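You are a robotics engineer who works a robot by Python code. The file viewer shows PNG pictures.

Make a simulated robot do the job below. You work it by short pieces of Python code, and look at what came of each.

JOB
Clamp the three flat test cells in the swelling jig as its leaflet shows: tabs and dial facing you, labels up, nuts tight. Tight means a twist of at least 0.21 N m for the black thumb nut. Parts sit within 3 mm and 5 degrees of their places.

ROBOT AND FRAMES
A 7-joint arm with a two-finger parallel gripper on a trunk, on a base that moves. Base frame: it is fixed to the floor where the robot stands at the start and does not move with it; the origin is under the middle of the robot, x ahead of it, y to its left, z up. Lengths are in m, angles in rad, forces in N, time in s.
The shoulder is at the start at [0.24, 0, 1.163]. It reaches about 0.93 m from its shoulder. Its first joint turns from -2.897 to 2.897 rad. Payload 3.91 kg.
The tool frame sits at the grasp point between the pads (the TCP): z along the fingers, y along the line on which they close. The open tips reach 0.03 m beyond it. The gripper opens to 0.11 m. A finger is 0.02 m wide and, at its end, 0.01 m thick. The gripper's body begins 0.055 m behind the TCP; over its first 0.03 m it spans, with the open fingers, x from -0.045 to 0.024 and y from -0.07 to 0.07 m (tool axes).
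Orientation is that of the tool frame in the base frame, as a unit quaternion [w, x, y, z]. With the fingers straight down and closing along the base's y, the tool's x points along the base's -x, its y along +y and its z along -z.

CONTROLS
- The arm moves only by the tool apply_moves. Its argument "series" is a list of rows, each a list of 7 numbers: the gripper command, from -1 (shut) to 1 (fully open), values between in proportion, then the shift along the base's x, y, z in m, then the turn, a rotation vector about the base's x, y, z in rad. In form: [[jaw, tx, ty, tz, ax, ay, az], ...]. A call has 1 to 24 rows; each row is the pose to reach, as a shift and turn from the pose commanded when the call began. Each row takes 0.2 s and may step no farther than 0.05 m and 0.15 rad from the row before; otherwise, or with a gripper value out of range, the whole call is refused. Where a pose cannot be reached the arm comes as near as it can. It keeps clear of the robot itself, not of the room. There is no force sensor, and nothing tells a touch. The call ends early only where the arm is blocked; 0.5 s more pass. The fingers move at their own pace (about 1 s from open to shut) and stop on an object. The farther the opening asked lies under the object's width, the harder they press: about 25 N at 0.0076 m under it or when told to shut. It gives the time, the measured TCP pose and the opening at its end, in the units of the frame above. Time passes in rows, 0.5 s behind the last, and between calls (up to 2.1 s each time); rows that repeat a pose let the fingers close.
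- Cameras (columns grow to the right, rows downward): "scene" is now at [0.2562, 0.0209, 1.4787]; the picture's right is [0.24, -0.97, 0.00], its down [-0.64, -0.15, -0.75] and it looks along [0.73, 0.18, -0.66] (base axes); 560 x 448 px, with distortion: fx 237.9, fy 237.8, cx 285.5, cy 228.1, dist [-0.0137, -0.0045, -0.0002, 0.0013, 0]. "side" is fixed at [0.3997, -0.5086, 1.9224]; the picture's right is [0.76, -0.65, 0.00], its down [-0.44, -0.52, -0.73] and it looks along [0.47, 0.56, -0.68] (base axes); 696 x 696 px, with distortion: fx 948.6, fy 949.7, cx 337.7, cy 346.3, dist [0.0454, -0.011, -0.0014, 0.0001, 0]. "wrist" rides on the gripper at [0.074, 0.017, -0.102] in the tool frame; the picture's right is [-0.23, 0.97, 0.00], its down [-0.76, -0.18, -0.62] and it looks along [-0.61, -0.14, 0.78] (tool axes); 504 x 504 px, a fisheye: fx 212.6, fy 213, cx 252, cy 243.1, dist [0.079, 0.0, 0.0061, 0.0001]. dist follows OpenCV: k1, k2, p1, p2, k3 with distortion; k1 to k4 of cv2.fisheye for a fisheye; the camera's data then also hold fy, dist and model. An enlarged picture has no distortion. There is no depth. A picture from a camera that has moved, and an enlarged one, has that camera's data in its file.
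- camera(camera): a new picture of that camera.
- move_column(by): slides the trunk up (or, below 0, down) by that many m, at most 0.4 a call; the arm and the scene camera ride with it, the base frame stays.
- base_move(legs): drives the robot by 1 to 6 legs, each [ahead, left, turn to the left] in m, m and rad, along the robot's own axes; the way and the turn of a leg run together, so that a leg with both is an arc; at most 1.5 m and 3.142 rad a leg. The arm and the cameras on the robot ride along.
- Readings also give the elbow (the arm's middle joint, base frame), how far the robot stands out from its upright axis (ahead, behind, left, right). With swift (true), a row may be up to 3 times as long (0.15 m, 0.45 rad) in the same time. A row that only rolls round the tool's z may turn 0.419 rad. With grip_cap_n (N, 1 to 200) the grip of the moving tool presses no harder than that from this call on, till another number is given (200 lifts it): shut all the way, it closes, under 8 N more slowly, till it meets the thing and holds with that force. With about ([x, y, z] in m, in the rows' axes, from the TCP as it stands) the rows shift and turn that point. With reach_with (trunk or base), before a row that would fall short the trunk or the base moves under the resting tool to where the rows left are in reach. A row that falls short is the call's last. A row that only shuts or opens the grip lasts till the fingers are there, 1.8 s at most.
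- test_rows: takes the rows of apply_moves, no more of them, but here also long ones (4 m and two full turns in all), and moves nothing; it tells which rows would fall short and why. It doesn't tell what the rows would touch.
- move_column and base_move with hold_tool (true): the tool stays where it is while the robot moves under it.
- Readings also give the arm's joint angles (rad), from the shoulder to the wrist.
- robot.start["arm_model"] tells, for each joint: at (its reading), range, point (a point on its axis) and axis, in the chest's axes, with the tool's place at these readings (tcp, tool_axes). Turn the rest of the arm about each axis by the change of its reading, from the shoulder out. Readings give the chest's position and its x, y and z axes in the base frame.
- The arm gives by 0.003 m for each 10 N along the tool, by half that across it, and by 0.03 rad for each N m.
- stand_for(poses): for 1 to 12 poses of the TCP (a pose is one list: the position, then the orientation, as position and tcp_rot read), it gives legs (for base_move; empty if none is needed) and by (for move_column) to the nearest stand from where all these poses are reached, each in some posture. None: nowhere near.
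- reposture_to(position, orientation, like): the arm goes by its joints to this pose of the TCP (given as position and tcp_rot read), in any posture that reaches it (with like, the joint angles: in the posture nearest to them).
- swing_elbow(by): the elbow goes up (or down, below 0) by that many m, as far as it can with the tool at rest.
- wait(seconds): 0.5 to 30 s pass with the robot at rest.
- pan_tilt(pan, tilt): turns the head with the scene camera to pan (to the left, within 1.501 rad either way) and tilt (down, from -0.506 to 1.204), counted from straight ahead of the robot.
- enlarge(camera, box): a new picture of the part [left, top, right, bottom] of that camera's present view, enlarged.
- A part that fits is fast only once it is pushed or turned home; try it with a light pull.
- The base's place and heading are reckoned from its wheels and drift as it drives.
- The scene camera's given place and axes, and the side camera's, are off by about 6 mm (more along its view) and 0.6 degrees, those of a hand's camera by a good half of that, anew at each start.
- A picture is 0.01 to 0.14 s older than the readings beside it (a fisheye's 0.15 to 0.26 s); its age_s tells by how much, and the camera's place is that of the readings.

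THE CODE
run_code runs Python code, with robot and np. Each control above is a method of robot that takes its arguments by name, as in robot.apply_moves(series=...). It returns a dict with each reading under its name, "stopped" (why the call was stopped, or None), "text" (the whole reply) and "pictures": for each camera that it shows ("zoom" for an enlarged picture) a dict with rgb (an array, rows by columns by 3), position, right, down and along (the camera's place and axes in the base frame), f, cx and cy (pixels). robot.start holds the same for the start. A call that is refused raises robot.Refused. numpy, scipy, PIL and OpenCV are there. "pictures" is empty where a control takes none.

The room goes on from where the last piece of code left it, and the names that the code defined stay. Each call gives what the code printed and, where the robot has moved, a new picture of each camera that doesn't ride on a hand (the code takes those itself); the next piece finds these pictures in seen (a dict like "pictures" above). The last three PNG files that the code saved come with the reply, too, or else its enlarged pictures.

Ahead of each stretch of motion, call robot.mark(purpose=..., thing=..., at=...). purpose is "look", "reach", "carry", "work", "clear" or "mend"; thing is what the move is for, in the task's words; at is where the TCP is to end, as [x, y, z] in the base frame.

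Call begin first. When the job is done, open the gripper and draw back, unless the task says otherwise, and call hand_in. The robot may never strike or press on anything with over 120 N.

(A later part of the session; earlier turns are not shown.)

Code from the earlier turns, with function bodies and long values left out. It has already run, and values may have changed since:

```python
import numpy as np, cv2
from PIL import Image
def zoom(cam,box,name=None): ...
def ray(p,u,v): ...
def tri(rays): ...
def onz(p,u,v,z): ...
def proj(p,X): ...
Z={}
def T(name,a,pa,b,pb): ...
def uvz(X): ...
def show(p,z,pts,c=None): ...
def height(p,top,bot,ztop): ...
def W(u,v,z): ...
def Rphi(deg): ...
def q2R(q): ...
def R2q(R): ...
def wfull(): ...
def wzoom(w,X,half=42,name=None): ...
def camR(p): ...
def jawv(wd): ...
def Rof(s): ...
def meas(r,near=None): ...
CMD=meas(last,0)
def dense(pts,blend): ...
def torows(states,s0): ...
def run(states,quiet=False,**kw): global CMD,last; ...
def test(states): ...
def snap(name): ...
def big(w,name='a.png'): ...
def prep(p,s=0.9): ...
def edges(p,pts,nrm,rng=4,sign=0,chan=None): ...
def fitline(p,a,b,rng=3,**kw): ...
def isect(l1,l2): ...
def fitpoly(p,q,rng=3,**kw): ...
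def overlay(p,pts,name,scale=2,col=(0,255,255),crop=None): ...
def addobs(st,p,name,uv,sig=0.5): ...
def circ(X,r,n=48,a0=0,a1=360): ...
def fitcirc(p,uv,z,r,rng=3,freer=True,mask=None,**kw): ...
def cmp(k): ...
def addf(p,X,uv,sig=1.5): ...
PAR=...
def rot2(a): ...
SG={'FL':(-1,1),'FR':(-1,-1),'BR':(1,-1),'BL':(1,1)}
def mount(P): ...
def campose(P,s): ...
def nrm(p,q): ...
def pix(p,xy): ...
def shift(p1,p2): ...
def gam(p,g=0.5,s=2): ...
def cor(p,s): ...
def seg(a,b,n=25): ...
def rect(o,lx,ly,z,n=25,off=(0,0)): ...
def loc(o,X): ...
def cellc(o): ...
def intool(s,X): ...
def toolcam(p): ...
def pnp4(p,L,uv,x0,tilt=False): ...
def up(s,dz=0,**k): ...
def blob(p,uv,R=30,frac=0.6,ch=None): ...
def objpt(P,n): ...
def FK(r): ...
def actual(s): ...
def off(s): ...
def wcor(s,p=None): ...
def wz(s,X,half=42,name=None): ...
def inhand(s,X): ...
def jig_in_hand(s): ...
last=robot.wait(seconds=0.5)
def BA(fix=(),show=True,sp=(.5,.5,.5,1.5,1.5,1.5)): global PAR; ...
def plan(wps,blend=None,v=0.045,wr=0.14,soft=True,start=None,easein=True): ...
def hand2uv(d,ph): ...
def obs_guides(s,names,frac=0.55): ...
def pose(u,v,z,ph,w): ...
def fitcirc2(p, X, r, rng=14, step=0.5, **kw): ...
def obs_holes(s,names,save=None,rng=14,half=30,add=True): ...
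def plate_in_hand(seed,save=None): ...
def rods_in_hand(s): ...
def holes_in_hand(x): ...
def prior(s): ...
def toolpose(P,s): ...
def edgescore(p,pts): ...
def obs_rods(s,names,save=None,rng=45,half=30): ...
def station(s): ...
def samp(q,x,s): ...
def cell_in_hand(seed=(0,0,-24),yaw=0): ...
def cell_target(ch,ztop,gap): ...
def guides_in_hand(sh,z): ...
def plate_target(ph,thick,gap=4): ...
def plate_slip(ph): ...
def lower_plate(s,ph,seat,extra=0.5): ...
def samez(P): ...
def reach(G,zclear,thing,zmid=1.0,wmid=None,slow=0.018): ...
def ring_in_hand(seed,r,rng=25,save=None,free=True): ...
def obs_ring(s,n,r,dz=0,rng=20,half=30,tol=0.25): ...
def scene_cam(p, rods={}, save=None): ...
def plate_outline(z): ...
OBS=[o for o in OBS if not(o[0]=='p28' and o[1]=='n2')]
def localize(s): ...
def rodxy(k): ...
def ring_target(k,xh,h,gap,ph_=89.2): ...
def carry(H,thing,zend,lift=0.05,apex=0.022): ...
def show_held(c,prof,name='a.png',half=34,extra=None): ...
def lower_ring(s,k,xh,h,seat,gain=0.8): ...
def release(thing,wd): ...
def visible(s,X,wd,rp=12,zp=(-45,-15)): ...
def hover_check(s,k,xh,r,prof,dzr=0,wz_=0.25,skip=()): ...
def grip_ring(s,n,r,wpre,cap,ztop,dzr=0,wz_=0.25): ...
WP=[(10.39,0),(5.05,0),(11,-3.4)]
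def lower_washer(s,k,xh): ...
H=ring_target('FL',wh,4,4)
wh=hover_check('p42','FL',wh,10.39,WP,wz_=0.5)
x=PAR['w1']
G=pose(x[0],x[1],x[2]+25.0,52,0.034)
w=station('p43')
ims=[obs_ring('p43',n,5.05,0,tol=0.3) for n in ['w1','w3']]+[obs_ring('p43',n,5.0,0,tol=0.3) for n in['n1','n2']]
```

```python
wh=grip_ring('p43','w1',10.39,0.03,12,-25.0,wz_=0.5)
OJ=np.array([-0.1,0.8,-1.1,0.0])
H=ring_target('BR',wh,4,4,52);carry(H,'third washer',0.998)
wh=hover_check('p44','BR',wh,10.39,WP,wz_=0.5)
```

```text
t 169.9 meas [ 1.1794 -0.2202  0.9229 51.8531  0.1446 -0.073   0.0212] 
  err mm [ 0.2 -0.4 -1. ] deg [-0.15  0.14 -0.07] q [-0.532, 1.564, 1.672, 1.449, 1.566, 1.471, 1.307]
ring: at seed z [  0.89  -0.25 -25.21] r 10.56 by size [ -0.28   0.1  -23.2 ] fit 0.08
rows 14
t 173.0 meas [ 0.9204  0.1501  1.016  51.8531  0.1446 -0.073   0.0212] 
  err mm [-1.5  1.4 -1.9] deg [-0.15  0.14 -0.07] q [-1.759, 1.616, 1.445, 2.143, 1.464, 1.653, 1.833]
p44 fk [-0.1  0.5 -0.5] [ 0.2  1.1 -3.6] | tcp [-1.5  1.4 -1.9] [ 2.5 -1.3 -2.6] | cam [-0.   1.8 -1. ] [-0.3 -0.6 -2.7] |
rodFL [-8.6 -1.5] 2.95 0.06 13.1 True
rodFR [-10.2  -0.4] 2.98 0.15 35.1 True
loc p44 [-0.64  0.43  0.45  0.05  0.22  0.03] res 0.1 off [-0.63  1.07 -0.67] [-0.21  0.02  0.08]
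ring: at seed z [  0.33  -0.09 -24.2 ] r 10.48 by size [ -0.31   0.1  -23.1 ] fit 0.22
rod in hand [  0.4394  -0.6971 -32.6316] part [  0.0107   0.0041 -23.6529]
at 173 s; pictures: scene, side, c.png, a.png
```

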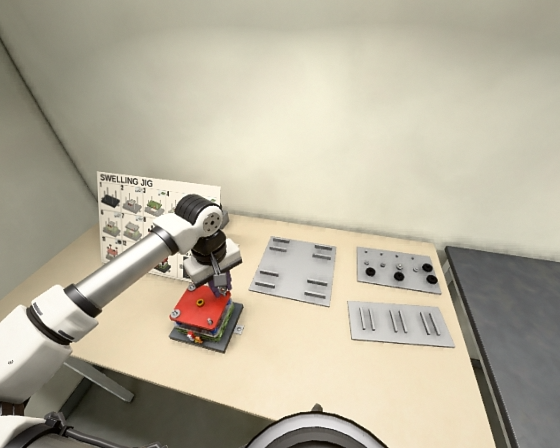

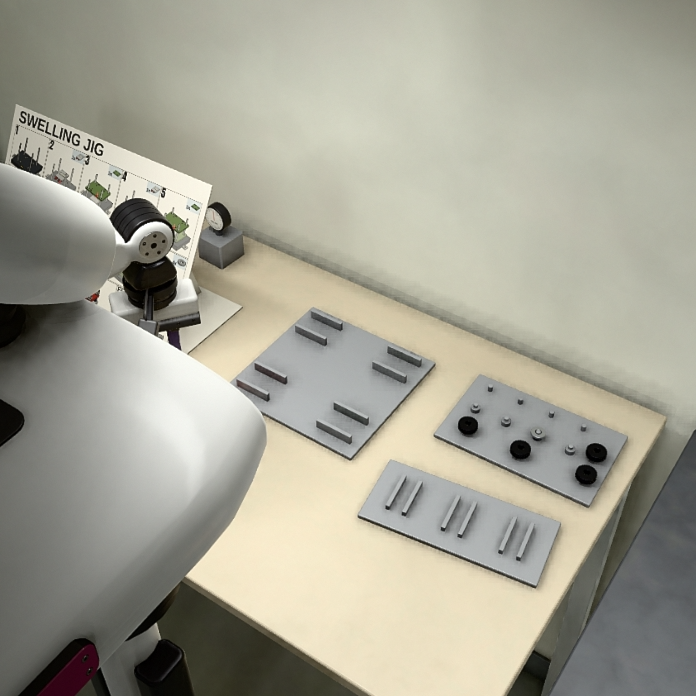

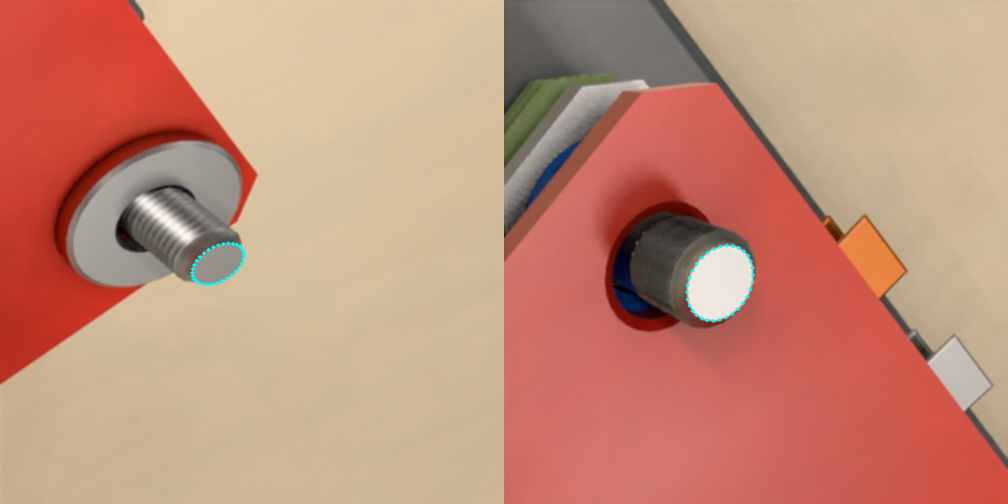

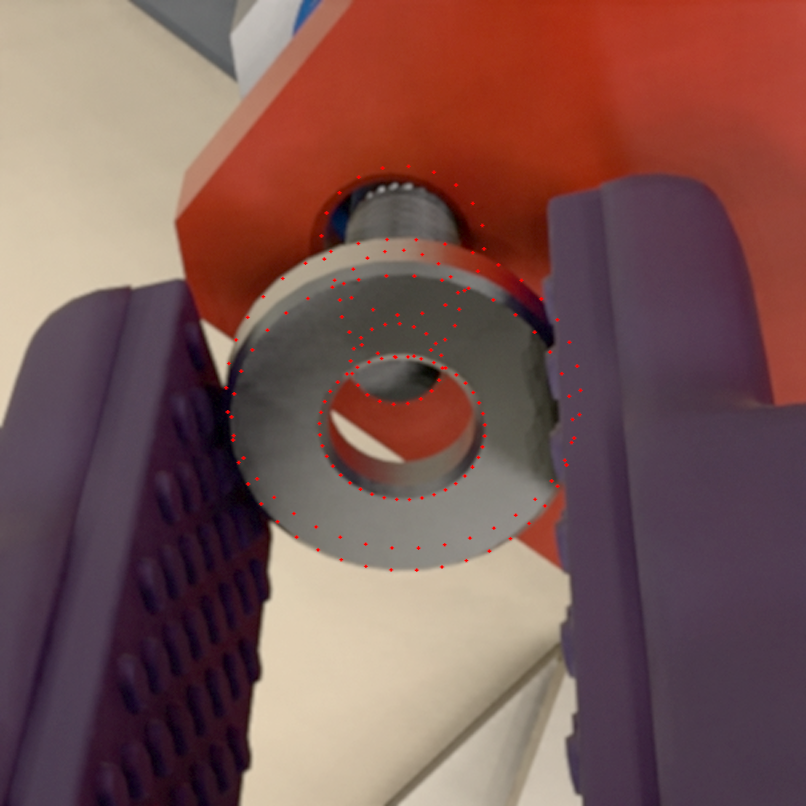

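```python
wh=np.array([-0.2,0.05,-23.3])
def lower_washer(s,k,xh):
    R_=inhand(s,objpt(PAR,'rod'+k));dh=R_-np.array(xh);dd=hand2uv(dh,CMD[3]);print('to rod',np.round(dh,2))
    t=CMD.copy()
    if np.linalg.norm(dd[:2])>0.35: t[:2]+=dd[:2]/1e3*0.8
    drop=R_[2]-16.6-min(-30,xh[2]-4)+0.6
    return [up(t,-0.0025),up(t,-0.0065),up(t,-0.012),up(t,drop/1e3+0.001),up(t,drop/1e3)]
run(lower_washer('p44','BR',wh))
zoom('wrist',[185,150,305,270],'a.png')
release('third washer',0.036)
OFFS=np.array([0.0003,0.0005,-0.0009,0,0,0,0])
x=PAR['w3'];G=pose(x[0],x[1],x[2]+25.0,128,0.034)
reach(G,1.045,'fourth washer')
w=station('p45');cmp('p45')
ims=[obs_ring('p45',n,5.05,0,tol=0.3) for n in ['w3']]+[obs_ring('p45',n,5.0,0,tol=0.3) for n in['n3','n4']];localize('p45')
Image.fromarray(np.hstack(ims)).save('c.png')
zoom('scene',[160,270,245,338],'b.png');
print(inhand('p45',objpt(PAR,'w3')))
```

```text
to rod [ 0.64 -0.75 -9.33]
t 174.4 meas [ 0.9218  0.1491  0.9988 51.8531  0.1446 -0.073   0.0212] 
  err mm [-0.9  0.4 -0.5] deg [-0.15  0.14 -0.07] q [-1.759, 1.595, 1.485, 2.149, 1.504, 1.628, 1.831]
rows 18
t 178.8 meas [  1.1796  -0.3202   0.9228 127.9839   0.0954  -0.0636   0.0343] 
  err mm [-1.  -0.2 -1.4] deg [-0.02  0.1  -0.06] q [-0.298, 1.609, 1.731, 1.311, 1.496, 1.428, -0.11]
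p45 fk [-0.9  1.5 -0.7] [ 3.6 -2.4 -0.7] | tcp [-1.  -0.2 -1.4] [ 1.7 -1.1 -0.3] | cam [-0.4  0.5 -0. ] [ 1.4 -2.5 -0. ] |
w3 [-0.76  1.01  0.  ] 5.08 0.1 True
n3 [-0.92  0.42  0.  ] 4.97 0.12 True
n4 [-0.54  0.42  0.  ] 4.97 0.11 True
loc p45 [ 0.64 -0.37 -0.83 -0.14 -0.13 -0.39] res 0.5 off [-0.37  0.94 -1.51] [-0.06  0.2  -0.14]
[ -0.7851  -0.1586 -24.3851]
at 179 s; pictures: scene, side, a.png, c.png, b.png
```

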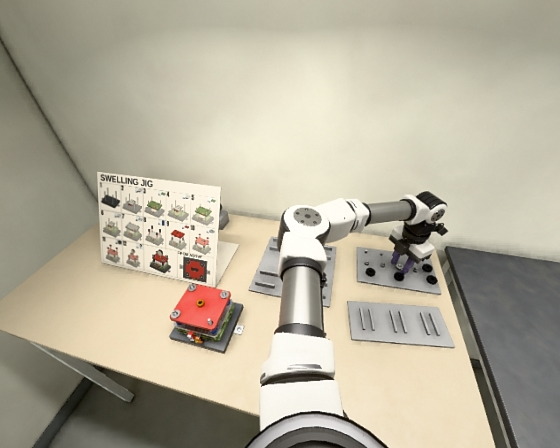

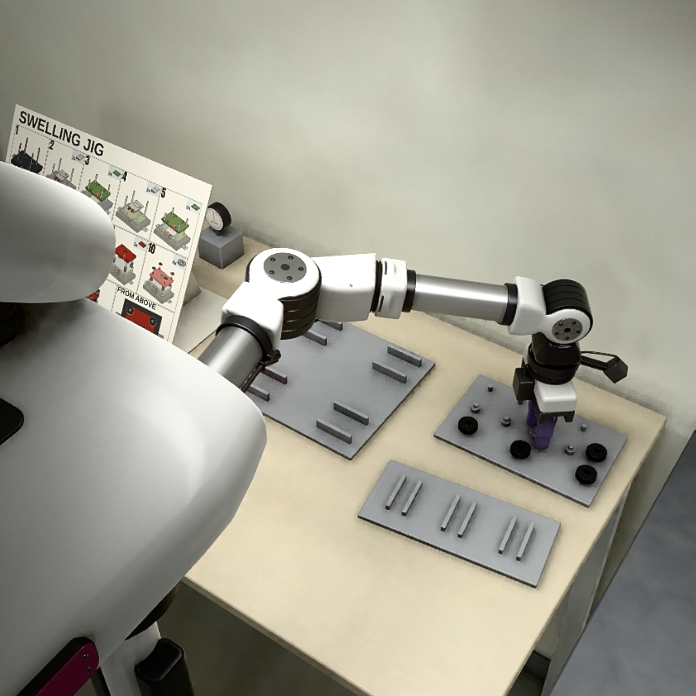

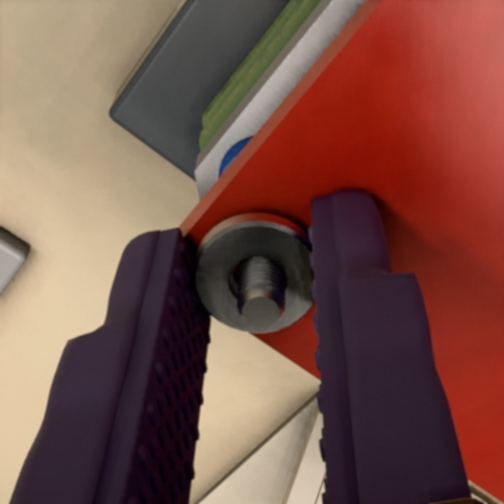

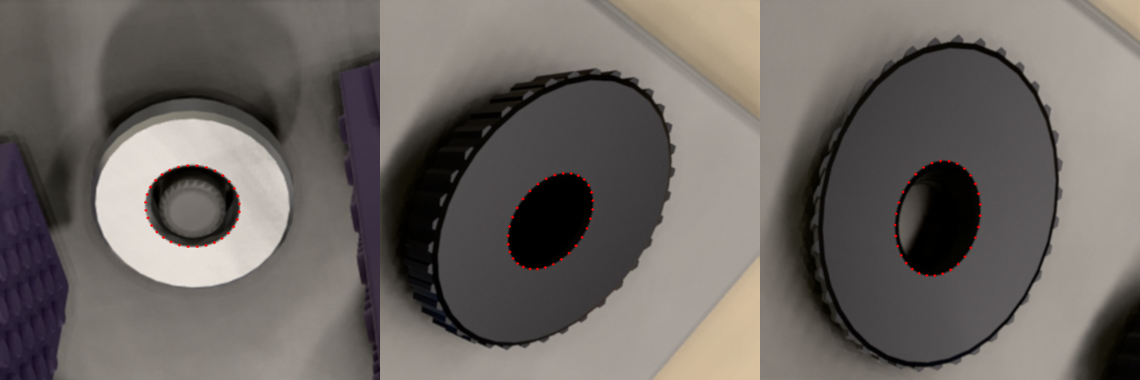

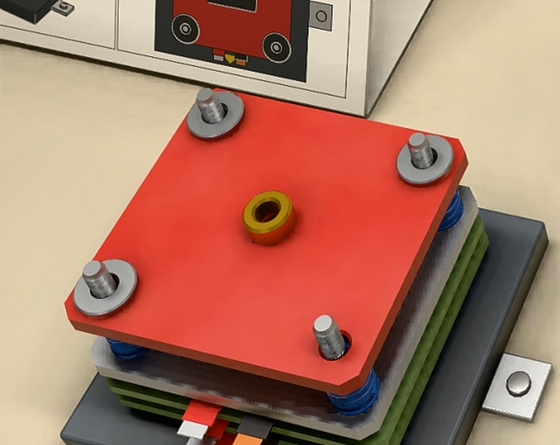

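```python
wh=grip_ring('p45','w3',10.39,0.03,12,-24.6,wz_=0.7)
OJ=np.array([-0.5,0.8,-0.8,0.0])
H=ring_target('FR',wh,4,4,128);carry(H,'fourth washer',0.998)
wh=hover_check('p46','FR',wh,10.39,WP,wz_=0.7)
```

```text
t 180.4 meas [  1.1798  -0.3212   0.9245 127.9839   0.0954  -0.0636   0.021 ] 
  err mm [-1.3 -0.9  0.3] deg [-0.02  0.1  -0.06] q [-0.295, 1.607, 1.731, 1.307, 1.496, 1.428, -0.108]
ring: at seed z [  0.12  -0.08 -24.39] r 10.38 by size [  0.16  -0.09 -24.46] fit 0.13
rows 17
t 184.0 meas [  0.8453   0.1492   1.0184 127.8751   0.0637   0.0953   0.021 ] 
  err mm [-1.3 -0.6  0.6] deg [-0.12  0.06  0.1 ] q [-1.993, 1.646, 1.44, 2.323, 1.429, 1.614, 0.559]
p46 fk [-0.6  0.7 -0.9] [ 2.3 -1.4 -2.9] | tcp [-1.3 -0.6  0.6] [ 1.1  1.7 -2.2] | cam [-0.2  0.8 -1.8] [ 0.3 -1.4 -1.9] |
rodBR [12.3 -6.1] 2.93 0.14 19.7 True
rodBL [  8.5 -11.3] 2.9 0.09 11.7 True
loc p46 [ 0.25  0.15  1.95  0.45 -0.37  1.1 ] res 0.7 off [-0.33  0.79  1.2 ] [-0.1   0.15 -0.11]
ring: at seed z [  0.29  -0.01 -24.44] r 10.48 by size [ -0.34   0.18 -23.34] fit 0.11
rod in hand [  0.225    0.1424 -34.4354] part [ -0.1524   0.121  -23.6713]
at 184 s; pictures: scene, side, c.png, a.png
```

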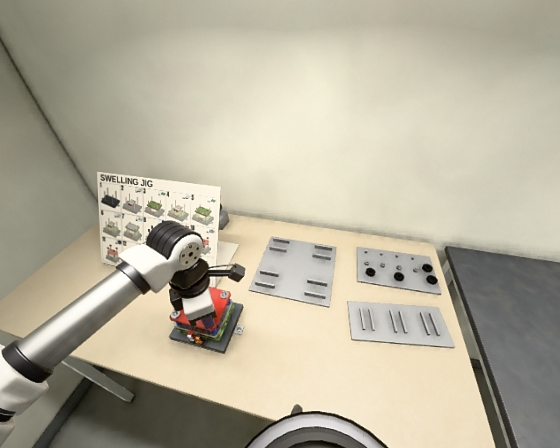

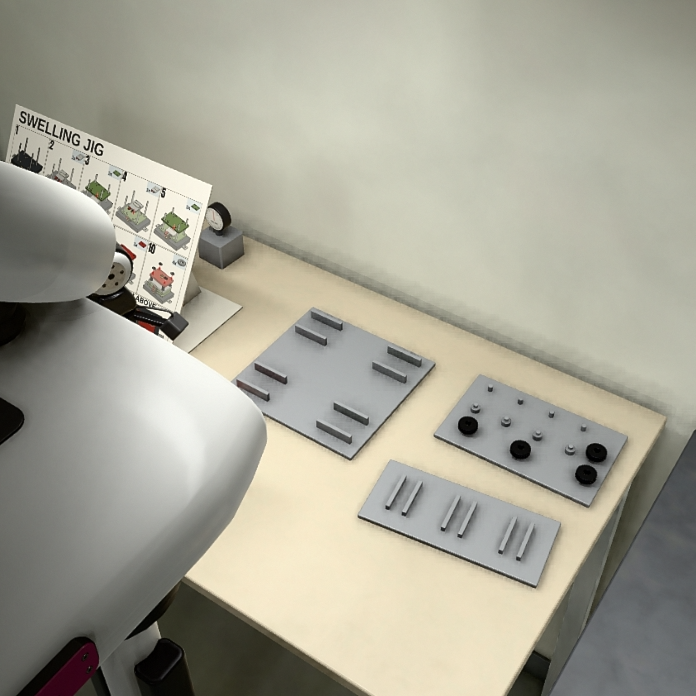

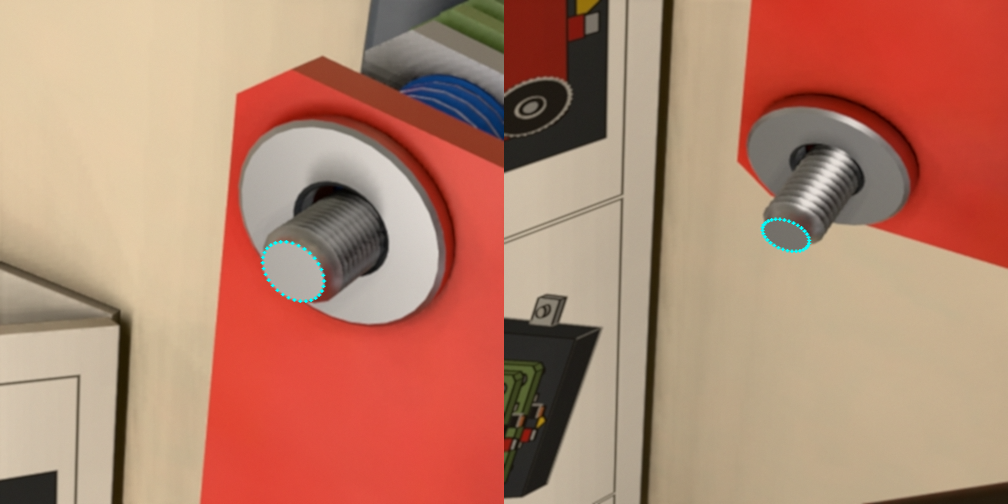

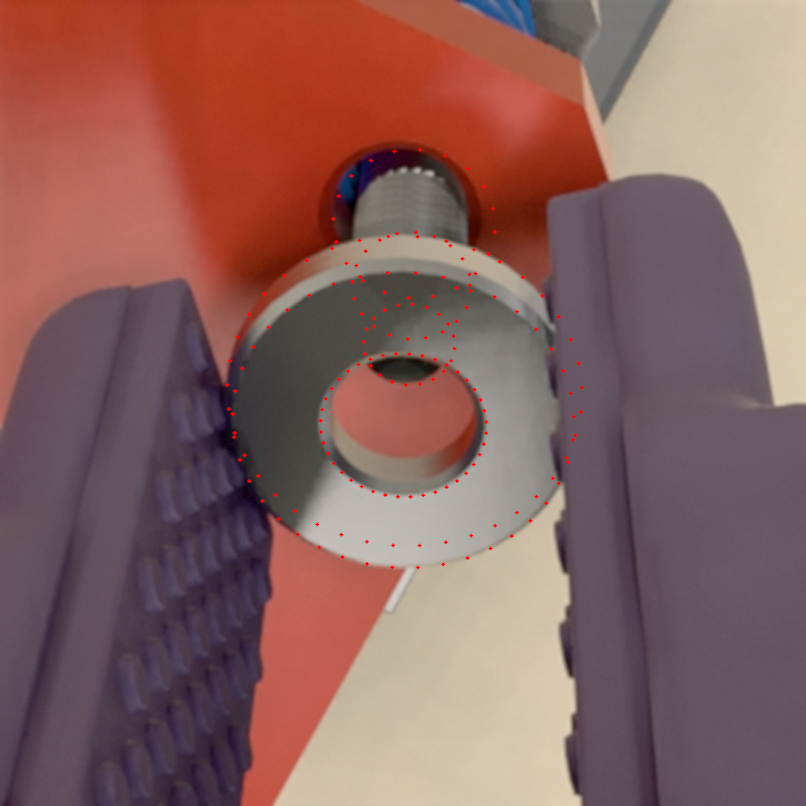

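```python
wh=np.array([0.1,-0.05,-24.3])
st=lower_washer('p46','FR',wh);st[-1][2]+=0.001;st[-2][2]+=0.001
run(st)
zoom('wrist',[185,150,305,270],'a.png')
release('fourth washer',0.04)
OFFS=np.array([0.0000,0.0006,-0.0011,0,0,0,0])
x=PAR['n1'];G=pose(x[0],x[1],x[2]+21.0,215,0.044)
reach(G,1.045,'first thumb nut')
w=station('p47');cmp('p47');big(w)
ims=[obs_ring('p47',n,5.0,0,tol=0.3) for n in['n1','n2']];localize('p47')
Image.fromarray(np.hstack(ims)).save('c.png')
Z['sc_w']=zoom('scene',[160,270,245,338],'b.png');
print(inhand('p47',objpt(PAR,'n1')))
```

```text
to rod [  0.12   0.19 -10.14]
t 185.3 meas [  0.8463   0.1503   0.9993 127.9839   0.0954  -0.0636   0.021 ] 
  err mm [-0.3  0.5  0.9] deg [-0.02  0.1  -0.06] q [-1.993, 1.627, 1.489, 2.33, 1.477, 1.59, 0.557]
rows 17
t 189.7 meas [  1.1367  -0.2301   0.9214 215.167    0.1865   0.2652   0.0433] 
  err mm [-0.9 -1.2 -2. ] deg [0.17 0.19 0.27] q [-0.562, 1.705, 1.81, 1.62, 1.442, 1.332, -1.649]
p47 fk [-1.1  0.5 -1.5] [ 2.6  4.5 -1.1] | tcp [-0.9 -1.2 -2. ] [3.3 4.6 2.9] | cam [-1.4  1.4 -1.6] [2.  3.1 0.3] |
n1 [-1.06 -0.43  0.  ] 4.96 0.12 True
n2 [-1.28 -0.26  0.  ] 4.93 0.16 True
loc p47 [ 1.02  0.72  0.16  0.17 -0.11  1.1 ] res 0.7 off [ 0.11  0.89 -1.53] [-0.    0.16  0.25]
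[  0.2162   0.2782 -20.5743]
at 190 s; pictures: scene, side, a.png, c.png, b.png
```

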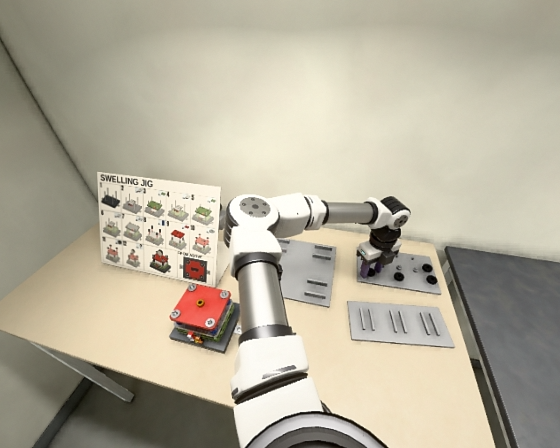

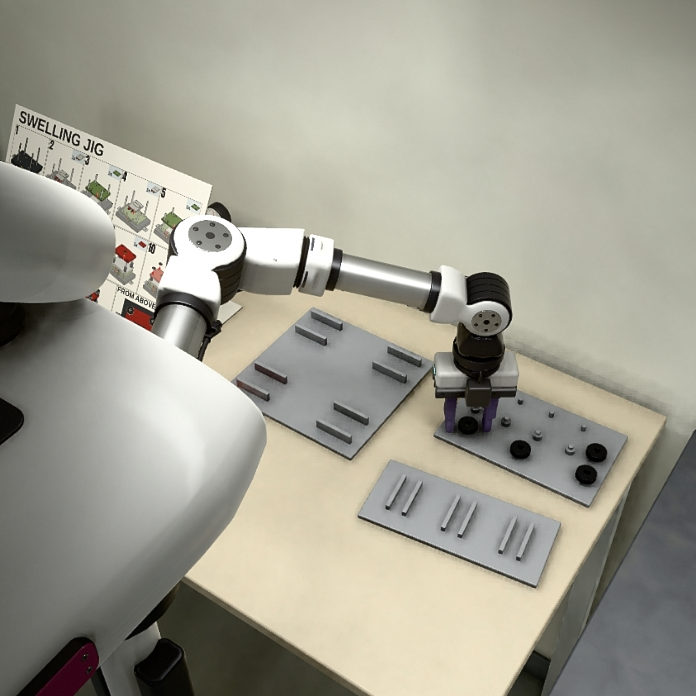

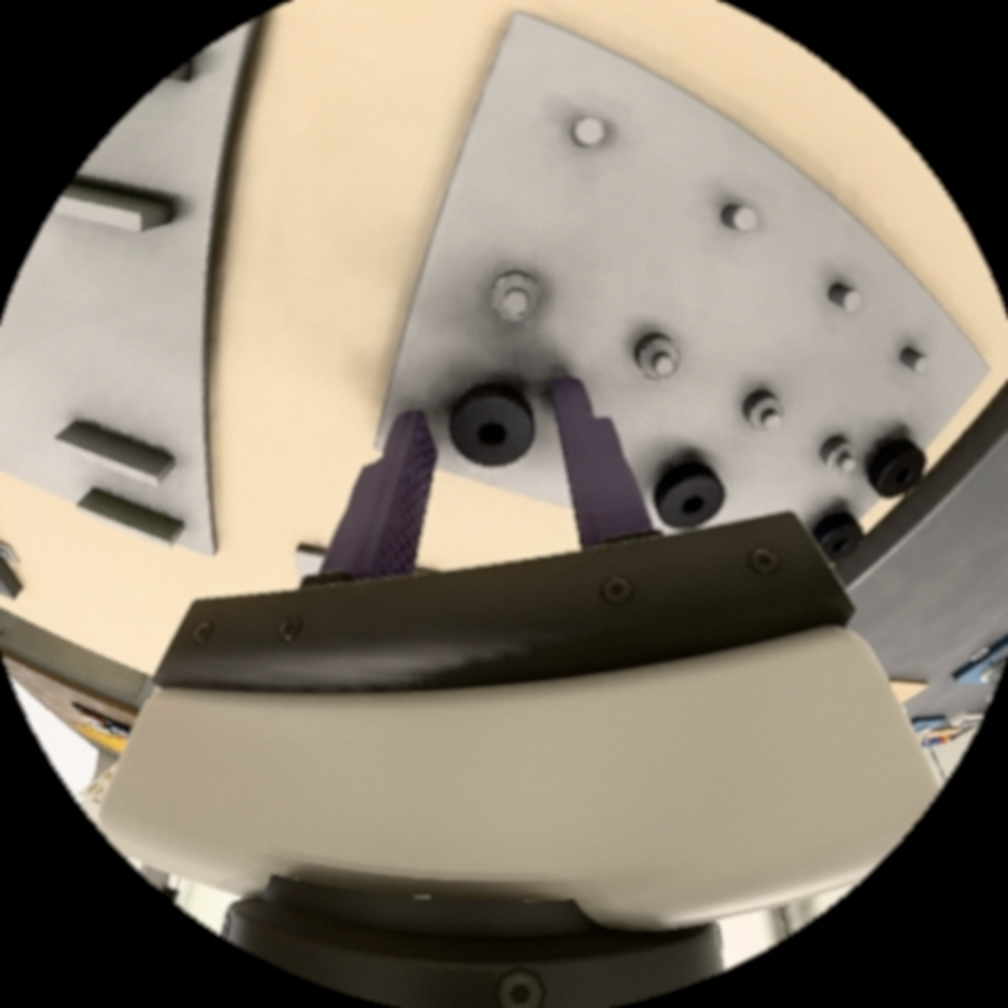

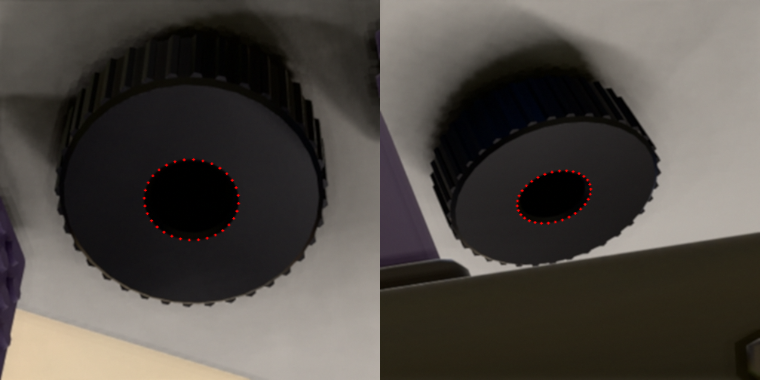

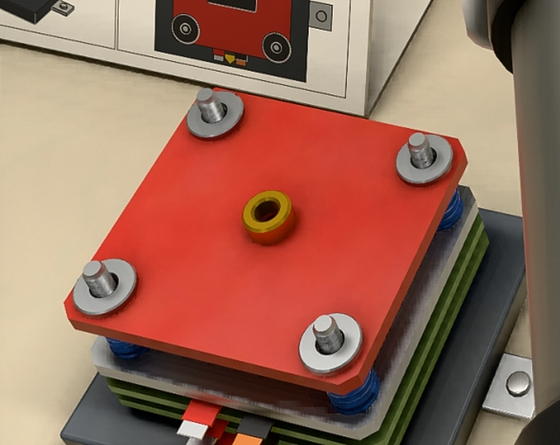

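```python
nh=grip_ring('p47','n1',4.98,0.038,15,-20.6,wz_=0.2)
ring_in_hand(nh,13.3,rng=3,save='b.png')
OJ=np.array([-0.4,0.8,-0.8,0.0])
H=ring_target('BL',nh,15,4,335)
def carry_nut(H,thing):
    robot.mark(purpose='carry',thing=thing,at=W(H[0],H[1],H[2]-0.008).tolist())
    mid=up(H,0.03);mid[0]+=0.07;mid[1]-=0.14;mid[3]=CMD[3]+(H[3]-CMD[3])*0.7
    st=plan([up(CMD,0.05,ph=CMD[3]+(H[3]-CMD[3])*0.06),mid,up(H,0.02),H],[0.03,0.08,0.02],wr=0.148);print('rows',len(st));run(st)
carry_nut(H,'first thumb nut')
NP=[(4.98,0),(14,-0.7),(14,-10)]
nh=hover_check('p48','BL',nh,4.98,NP,wz_=0.1)
print(last['text'])
```

```text
t 191.5 meas [  1.1366  -0.2301   0.9216 215.167    0.1865   0.2652   0.0264] 
  err mm [-1.  -0.9 -1.8] deg [0.17 0.19 0.27] q [-0.562, 1.705, 1.81, 1.62, 1.442, 1.332, -1.649]
ring: at seed z [  0.14  -0.1  -20.57] r 4.96 by size [  0.4   -0.18 -21.02] fit 0.13
ring: at seed z [  0.18  -0.09 -20.66] r 13.41 by size [ -0.4    0.08 -19.69] fit 0.18
rows 17
t 195.2 meas [  0.9237   0.2392   1.0246 334.8442  -0.3226   0.1192   0.0264] 
  err mm [ 0.   0.2 -0.5] deg [-0.16 -0.32  0.12] q [-1.805, 1.923, 1.662, 1.922, 1.262, 1.372, -2.786]
p48 fk [-0.9  0.6 -1. ] [-3.3  1.7 -1.9] | tcp [ 0.   0.2 -0.5] [-5.6  2.1 -2.7] | cam [-0.6  2.  -1.4] [-4.5  1.1 -0.4] |
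rodFL [-10.3  -0.8] 3.0 0.14 42.1 True
rodFR [-8.7  0.4] 2.97 0.1 4.6 True
rodBR [-8.8  2.5] 2.97 0.11 14.8 True
loc p48 [ 0.42  0.71 -0.52  0.09  0.16  0.25] res 0.4 off [-0.35  1.22 -1.43] [-0.09 -0.18  0.1 ]
ring: at seed z [  0.24  -0.12 -20.66] r 5.01 by size [ -0.17   0.   -19.98] fit 0.27
rod in hand [  0.3332  -0.3777 -39.0315] part [  0.2006  -0.1062 -20.5952]
time: 195.2
position: [0.827, 0.4759, 1.0246]
tcp_rot: [0.0, 0.085, 0.996, -0.003]
gripper_width: 0.0264
joint angles: [-1.805, 1.923, 1.662, 1.922, 1.262, 1.372, -2.786]
elbow: [0.4814, 0.3769, 1.2898]
joints allow a turn about the tool's z of: [5.76, -0.175]
trunk travel left (down, up): [-0.685, -0.003]
robot x, y, heading: [0.3818, 0.0005, 0.259]
stands out: [0.599, 0.34, 0.42, 0.34]
chest position: [0.5142, 0.0365, 1.1691]
chest axes: [[0.9676, 0.2526, 0.0002], [-0.2526, 0.9676, 0.0001], [-0.0001, -0.0001, 1.0]]
head pan, tilt: [0.237, 0.717]
at 195 s; pictures: scene, side, b.png, c.png, a.png
```

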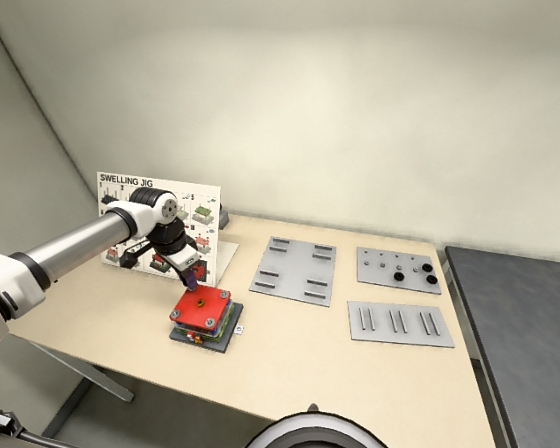

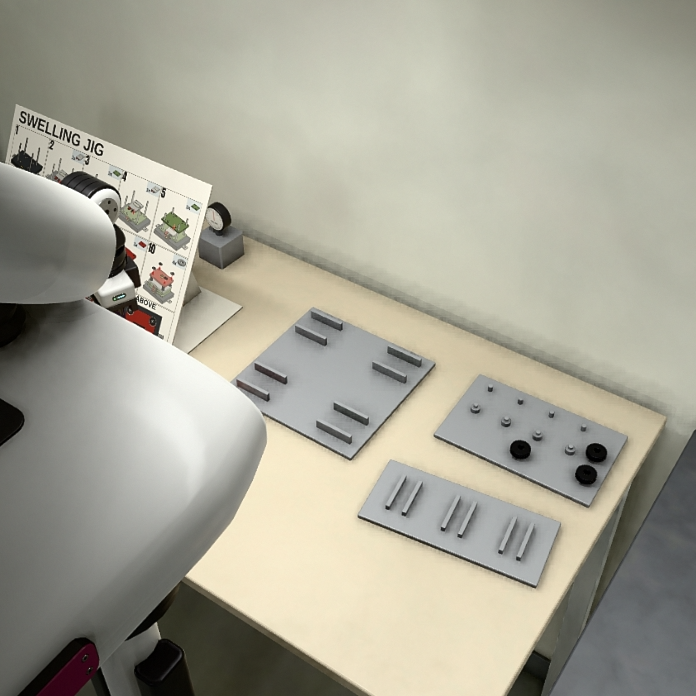

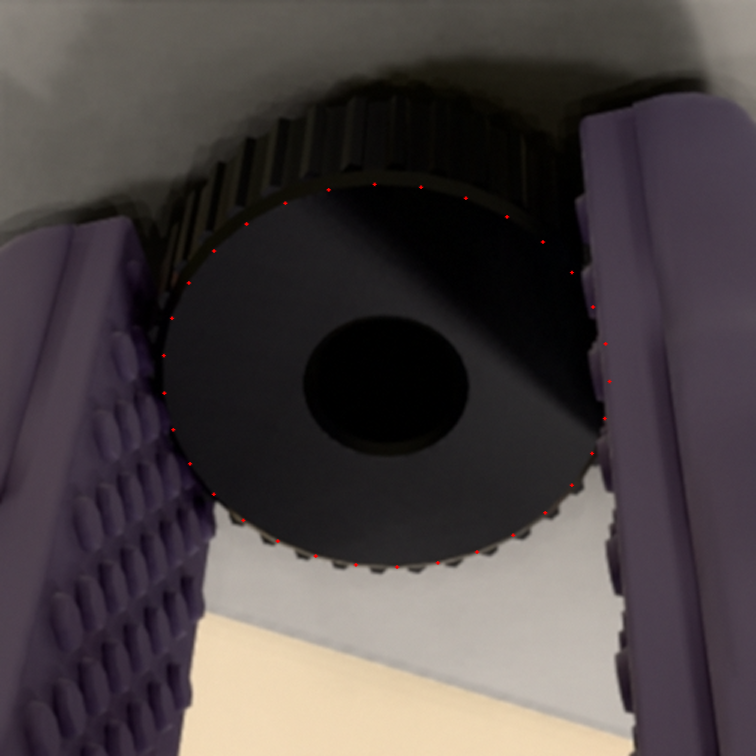

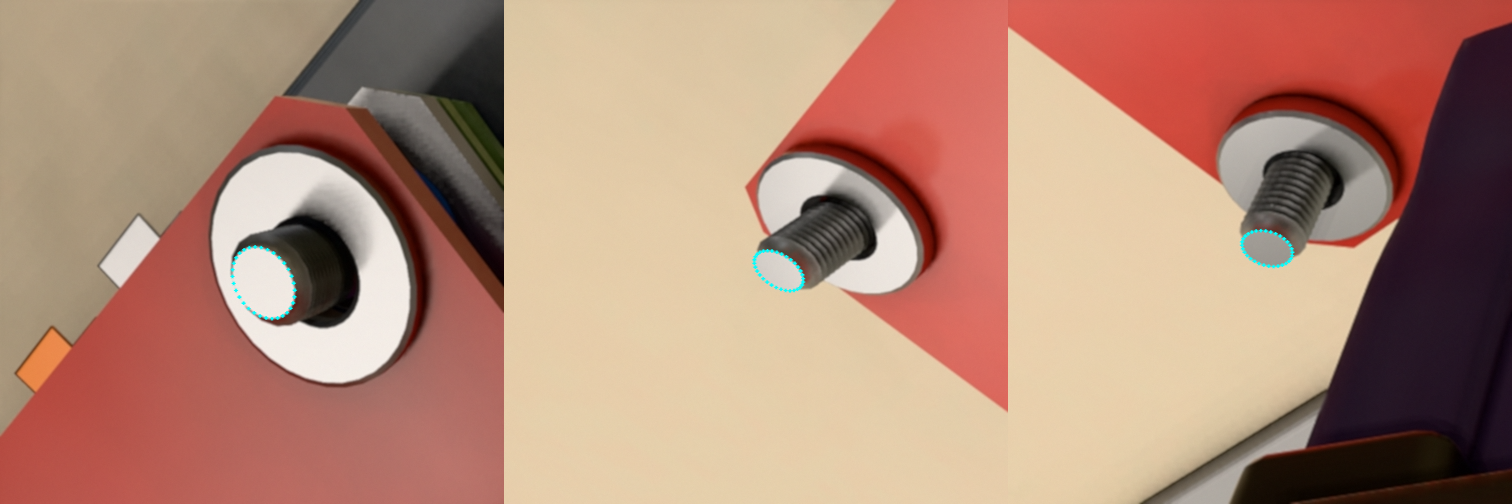

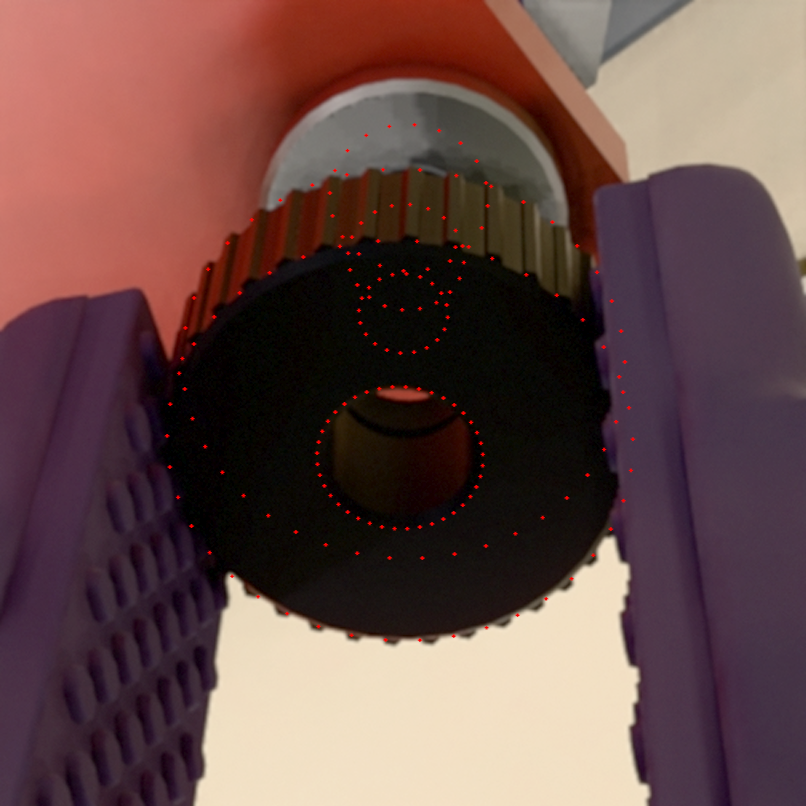

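```python
robot.mark(purpose='work',thing='first thumb nut',at=W(CMD[0],CMD[1],1.008).tolist())
cnt=[48]
def nut_state(k,nh,skip=(),show=True,fitnut=True):
    cnt[0]+=1;s='p%d'%cnt[0];station(s)
    vis=[j for j in SG if j!=k and j not in skip and visible(s,objpt(PAR,'rod'+j),last['gripper_width']*1e3,15)]
    if vis: obs_rods(s,['rod'+j for j in vis],None,40)
    if any(o[0]==s for o in OBS): localize(s)
    if fitnut: a,b=ring_in_hand(nh,4.98,rng=12);a2,b2=ring_in_hand(a,13.4,rng=2)
    R_=inhand(s,objpt(PAR,'rod'+k));print(s,'rod in hand',np.round(R_,2),'nut top over rod top',round(nh[2]-R_[2],2))
    if show: show_held(nh,NP,extra=circ(R_/1e3,0.00295,20),half=36)
    return s,R_
t=CMD.copy();t[:2]+=hand2uv(np.array([0.1,-0.2,0]),CMD[3])[:2]/1e3
run([up(t,-0.002),up(t,-0.0045),up(t,-0.007),up(t,-0.008)])
s,R_=nut_state('BL',nh)
zoom('scene',[165,265,225,313],'b.png');
```

```text
t 196.4 meas [  0.9225   0.2382   1.0167 334.8442  -0.2151   0.0795   0.0264] 
  err mm [-1.2 -0.6 -0.4] deg [-0.16 -0.22  0.08] q [-1.801, 1.915, 1.676, 1.925, 1.276, 1.361, -2.789]
rodFL [1.6 0.4] 2.99 0.13 43.0 True
rodFR [ 0.9 -1. ] 2.97 0.13 5.5 True
rodBR [ 0.8 -0.2] 2.95 0.08 17.0 True
loc p49 [-0.06 -0.05  0.08 -0.12  0.18  0.48] res 0.6 off [-0.7   0.97 -0.82] [-0.19 -0.1   0.1 ]
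ring: at seed z [  0.17  -0.1  -20.6 ] r 5.01 by size [ -0.29   0.04 -19.82] fit 0.19
ring: at seed z [  0.23  -0.14 -20.6 ] r 13.44 by size [ -0.    -0.07 -20.21] fit 0.09
p49 rod in hand [  0.46   0.13 -31.64] nut top over rod top 11.04
at 196 s; pictures: scene, side, a.png, b.png
```

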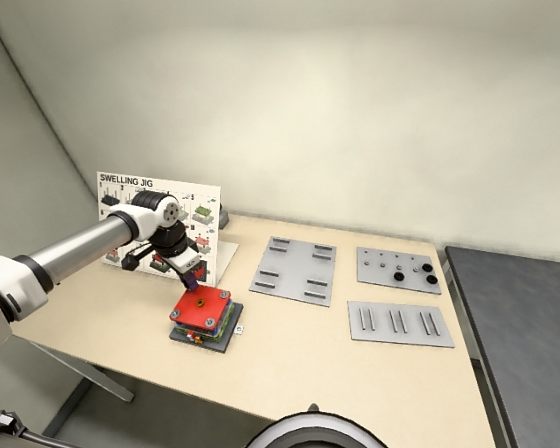

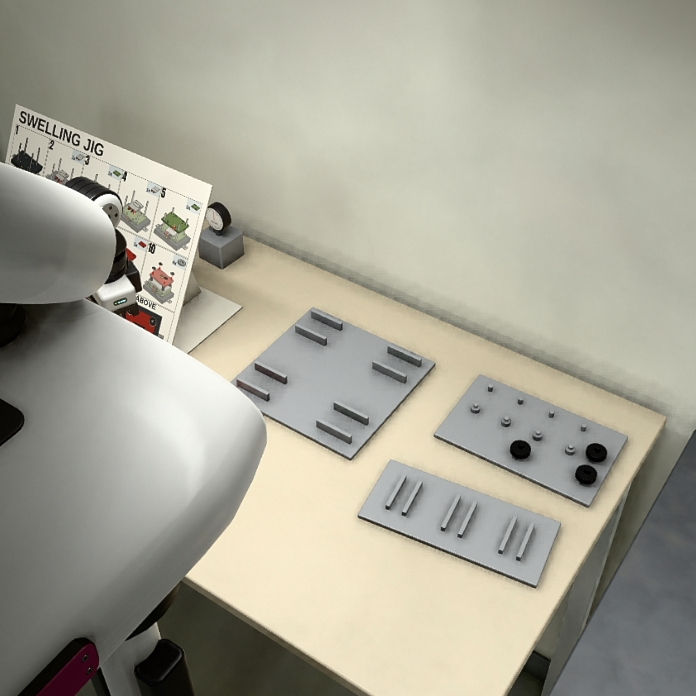

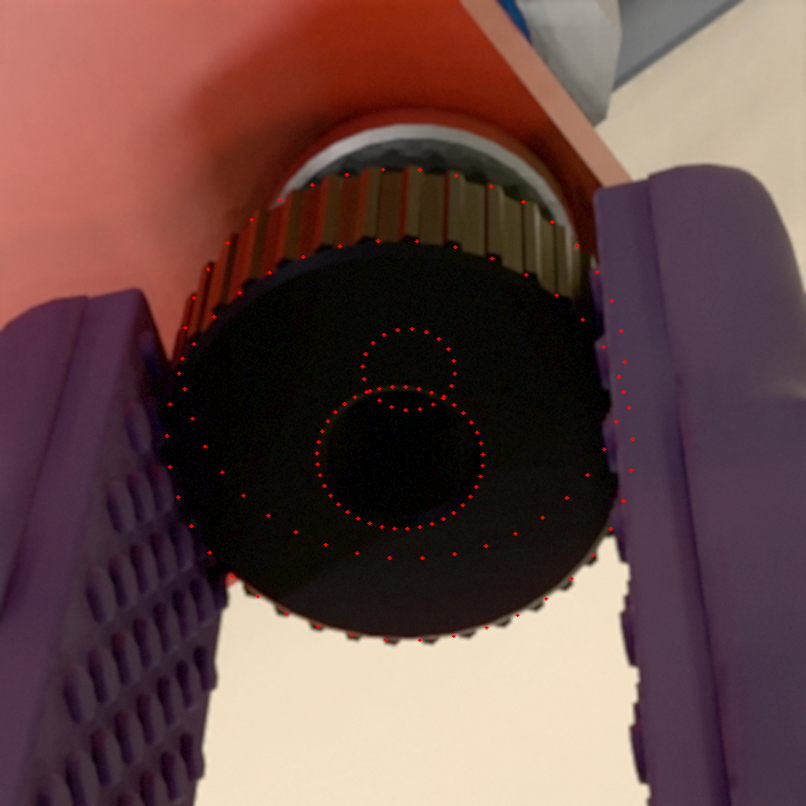

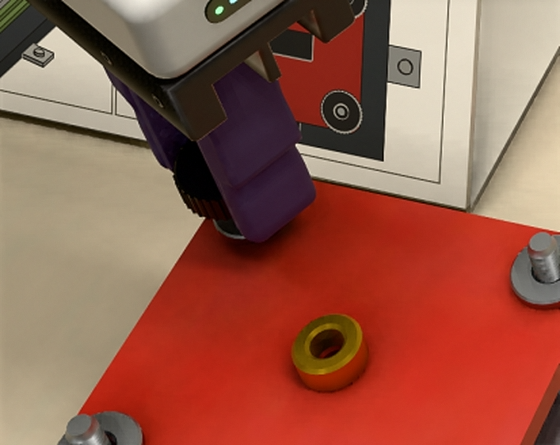

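```python
t=CMD.copy()
run([up(t,-0.002),up(t,-0.0033),up(t,-0.0035)])
s,R_=nut_state('BL',nh)
```

```text
t 197.1 meas [  0.9227   0.2398   1.013  334.8442  -0.2151   0.0795   0.0264] 
  err mm [-1.   1.  -0.6] deg [-0.16 -0.22  0.08] q [-1.799, 1.911, 1.682, 1.927, 1.279, 1.356, -2.791]
rodFL [-4.7 11.8] 2.99 0.2 43.1 True
rodFR [-3.5  6.3] 2.99 0.12 7.6 True
rodBR [-5.9  6.8] 2.96 0.13 18.5 True
loc p50 [-0.57  0.99 -0.26  0.38  0.3   1.1 ] res 0.6 off [-0.72  1.07 -0.5 ] [-0.18 -0.25  0.1 ]
ring: at seed z [  0.16  -0.1  -20.6 ] r 5.0 by size [ -0.09  -0.03 -20.18] fit 0.22
ring: at seed z [  0.23  -0.13 -20.6 ] r 13.43 by size [  0.06  -0.08 -20.3 ] fit 0.12
p50 rod in hand [  0.49   0.1  -28.46] nut top over rod top 7.86
at 197 s; pictures: scene, side, a.png
```

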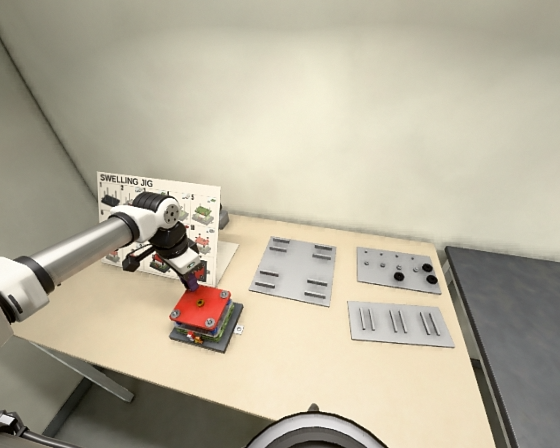

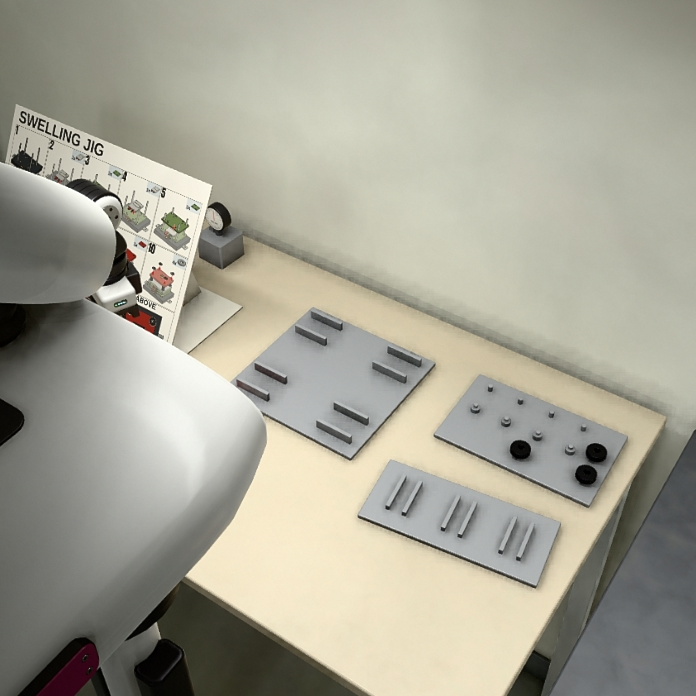

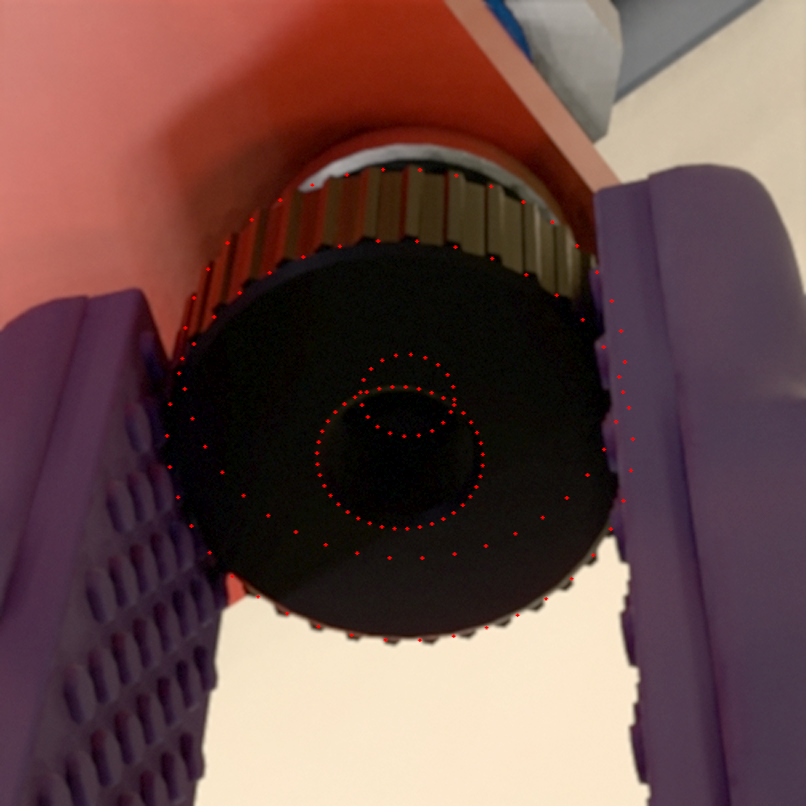

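```python
t=CMD.copy()
run([up(t,-0.0018),up(t,-0.0028),up(t,-0.003)])
s,R_=nut_state('BL',nh)
```

```text
t 197.8 meas [  0.9239   0.2397   1.0113 334.8442  -0.2151   0.0795   0.0263] 
  err mm [0.3 0.9 0.7] deg [-0.16 -0.22  0.08] q [-1.799, 1.909, 1.686, 1.927, 1.283, 1.353, -2.793]
rodFL [-8.   2.9] 3.0 0.15 38.5 True
rodFR [-5.9  4.6] 2.99 0.11 9.5 True
rodBR [-4.6  5.4] 2.97 0.08 18.8 True
loc p51 [ 0.06  0.42 -0.71  0.12 -0.27 -1.01] res 0.4 off [-0.55  1.09  0.34] [-0.16 -0.22  0.07]
ring: at seed z [  0.34  -0.04 -20.6 ] r 5.01 by size [ -0.05   0.08 -19.95] fit 0.21
ring: at seed z [  0.35  -0.06 -20.6 ] r 13.38 by size [  0.47  -0.1  -20.78] fit 0.15
p51 rod in hand [  0.34  -0.01 -26.31] nut top over rod top 5.71
at 198 s; pictures: scene, side, a.png
```

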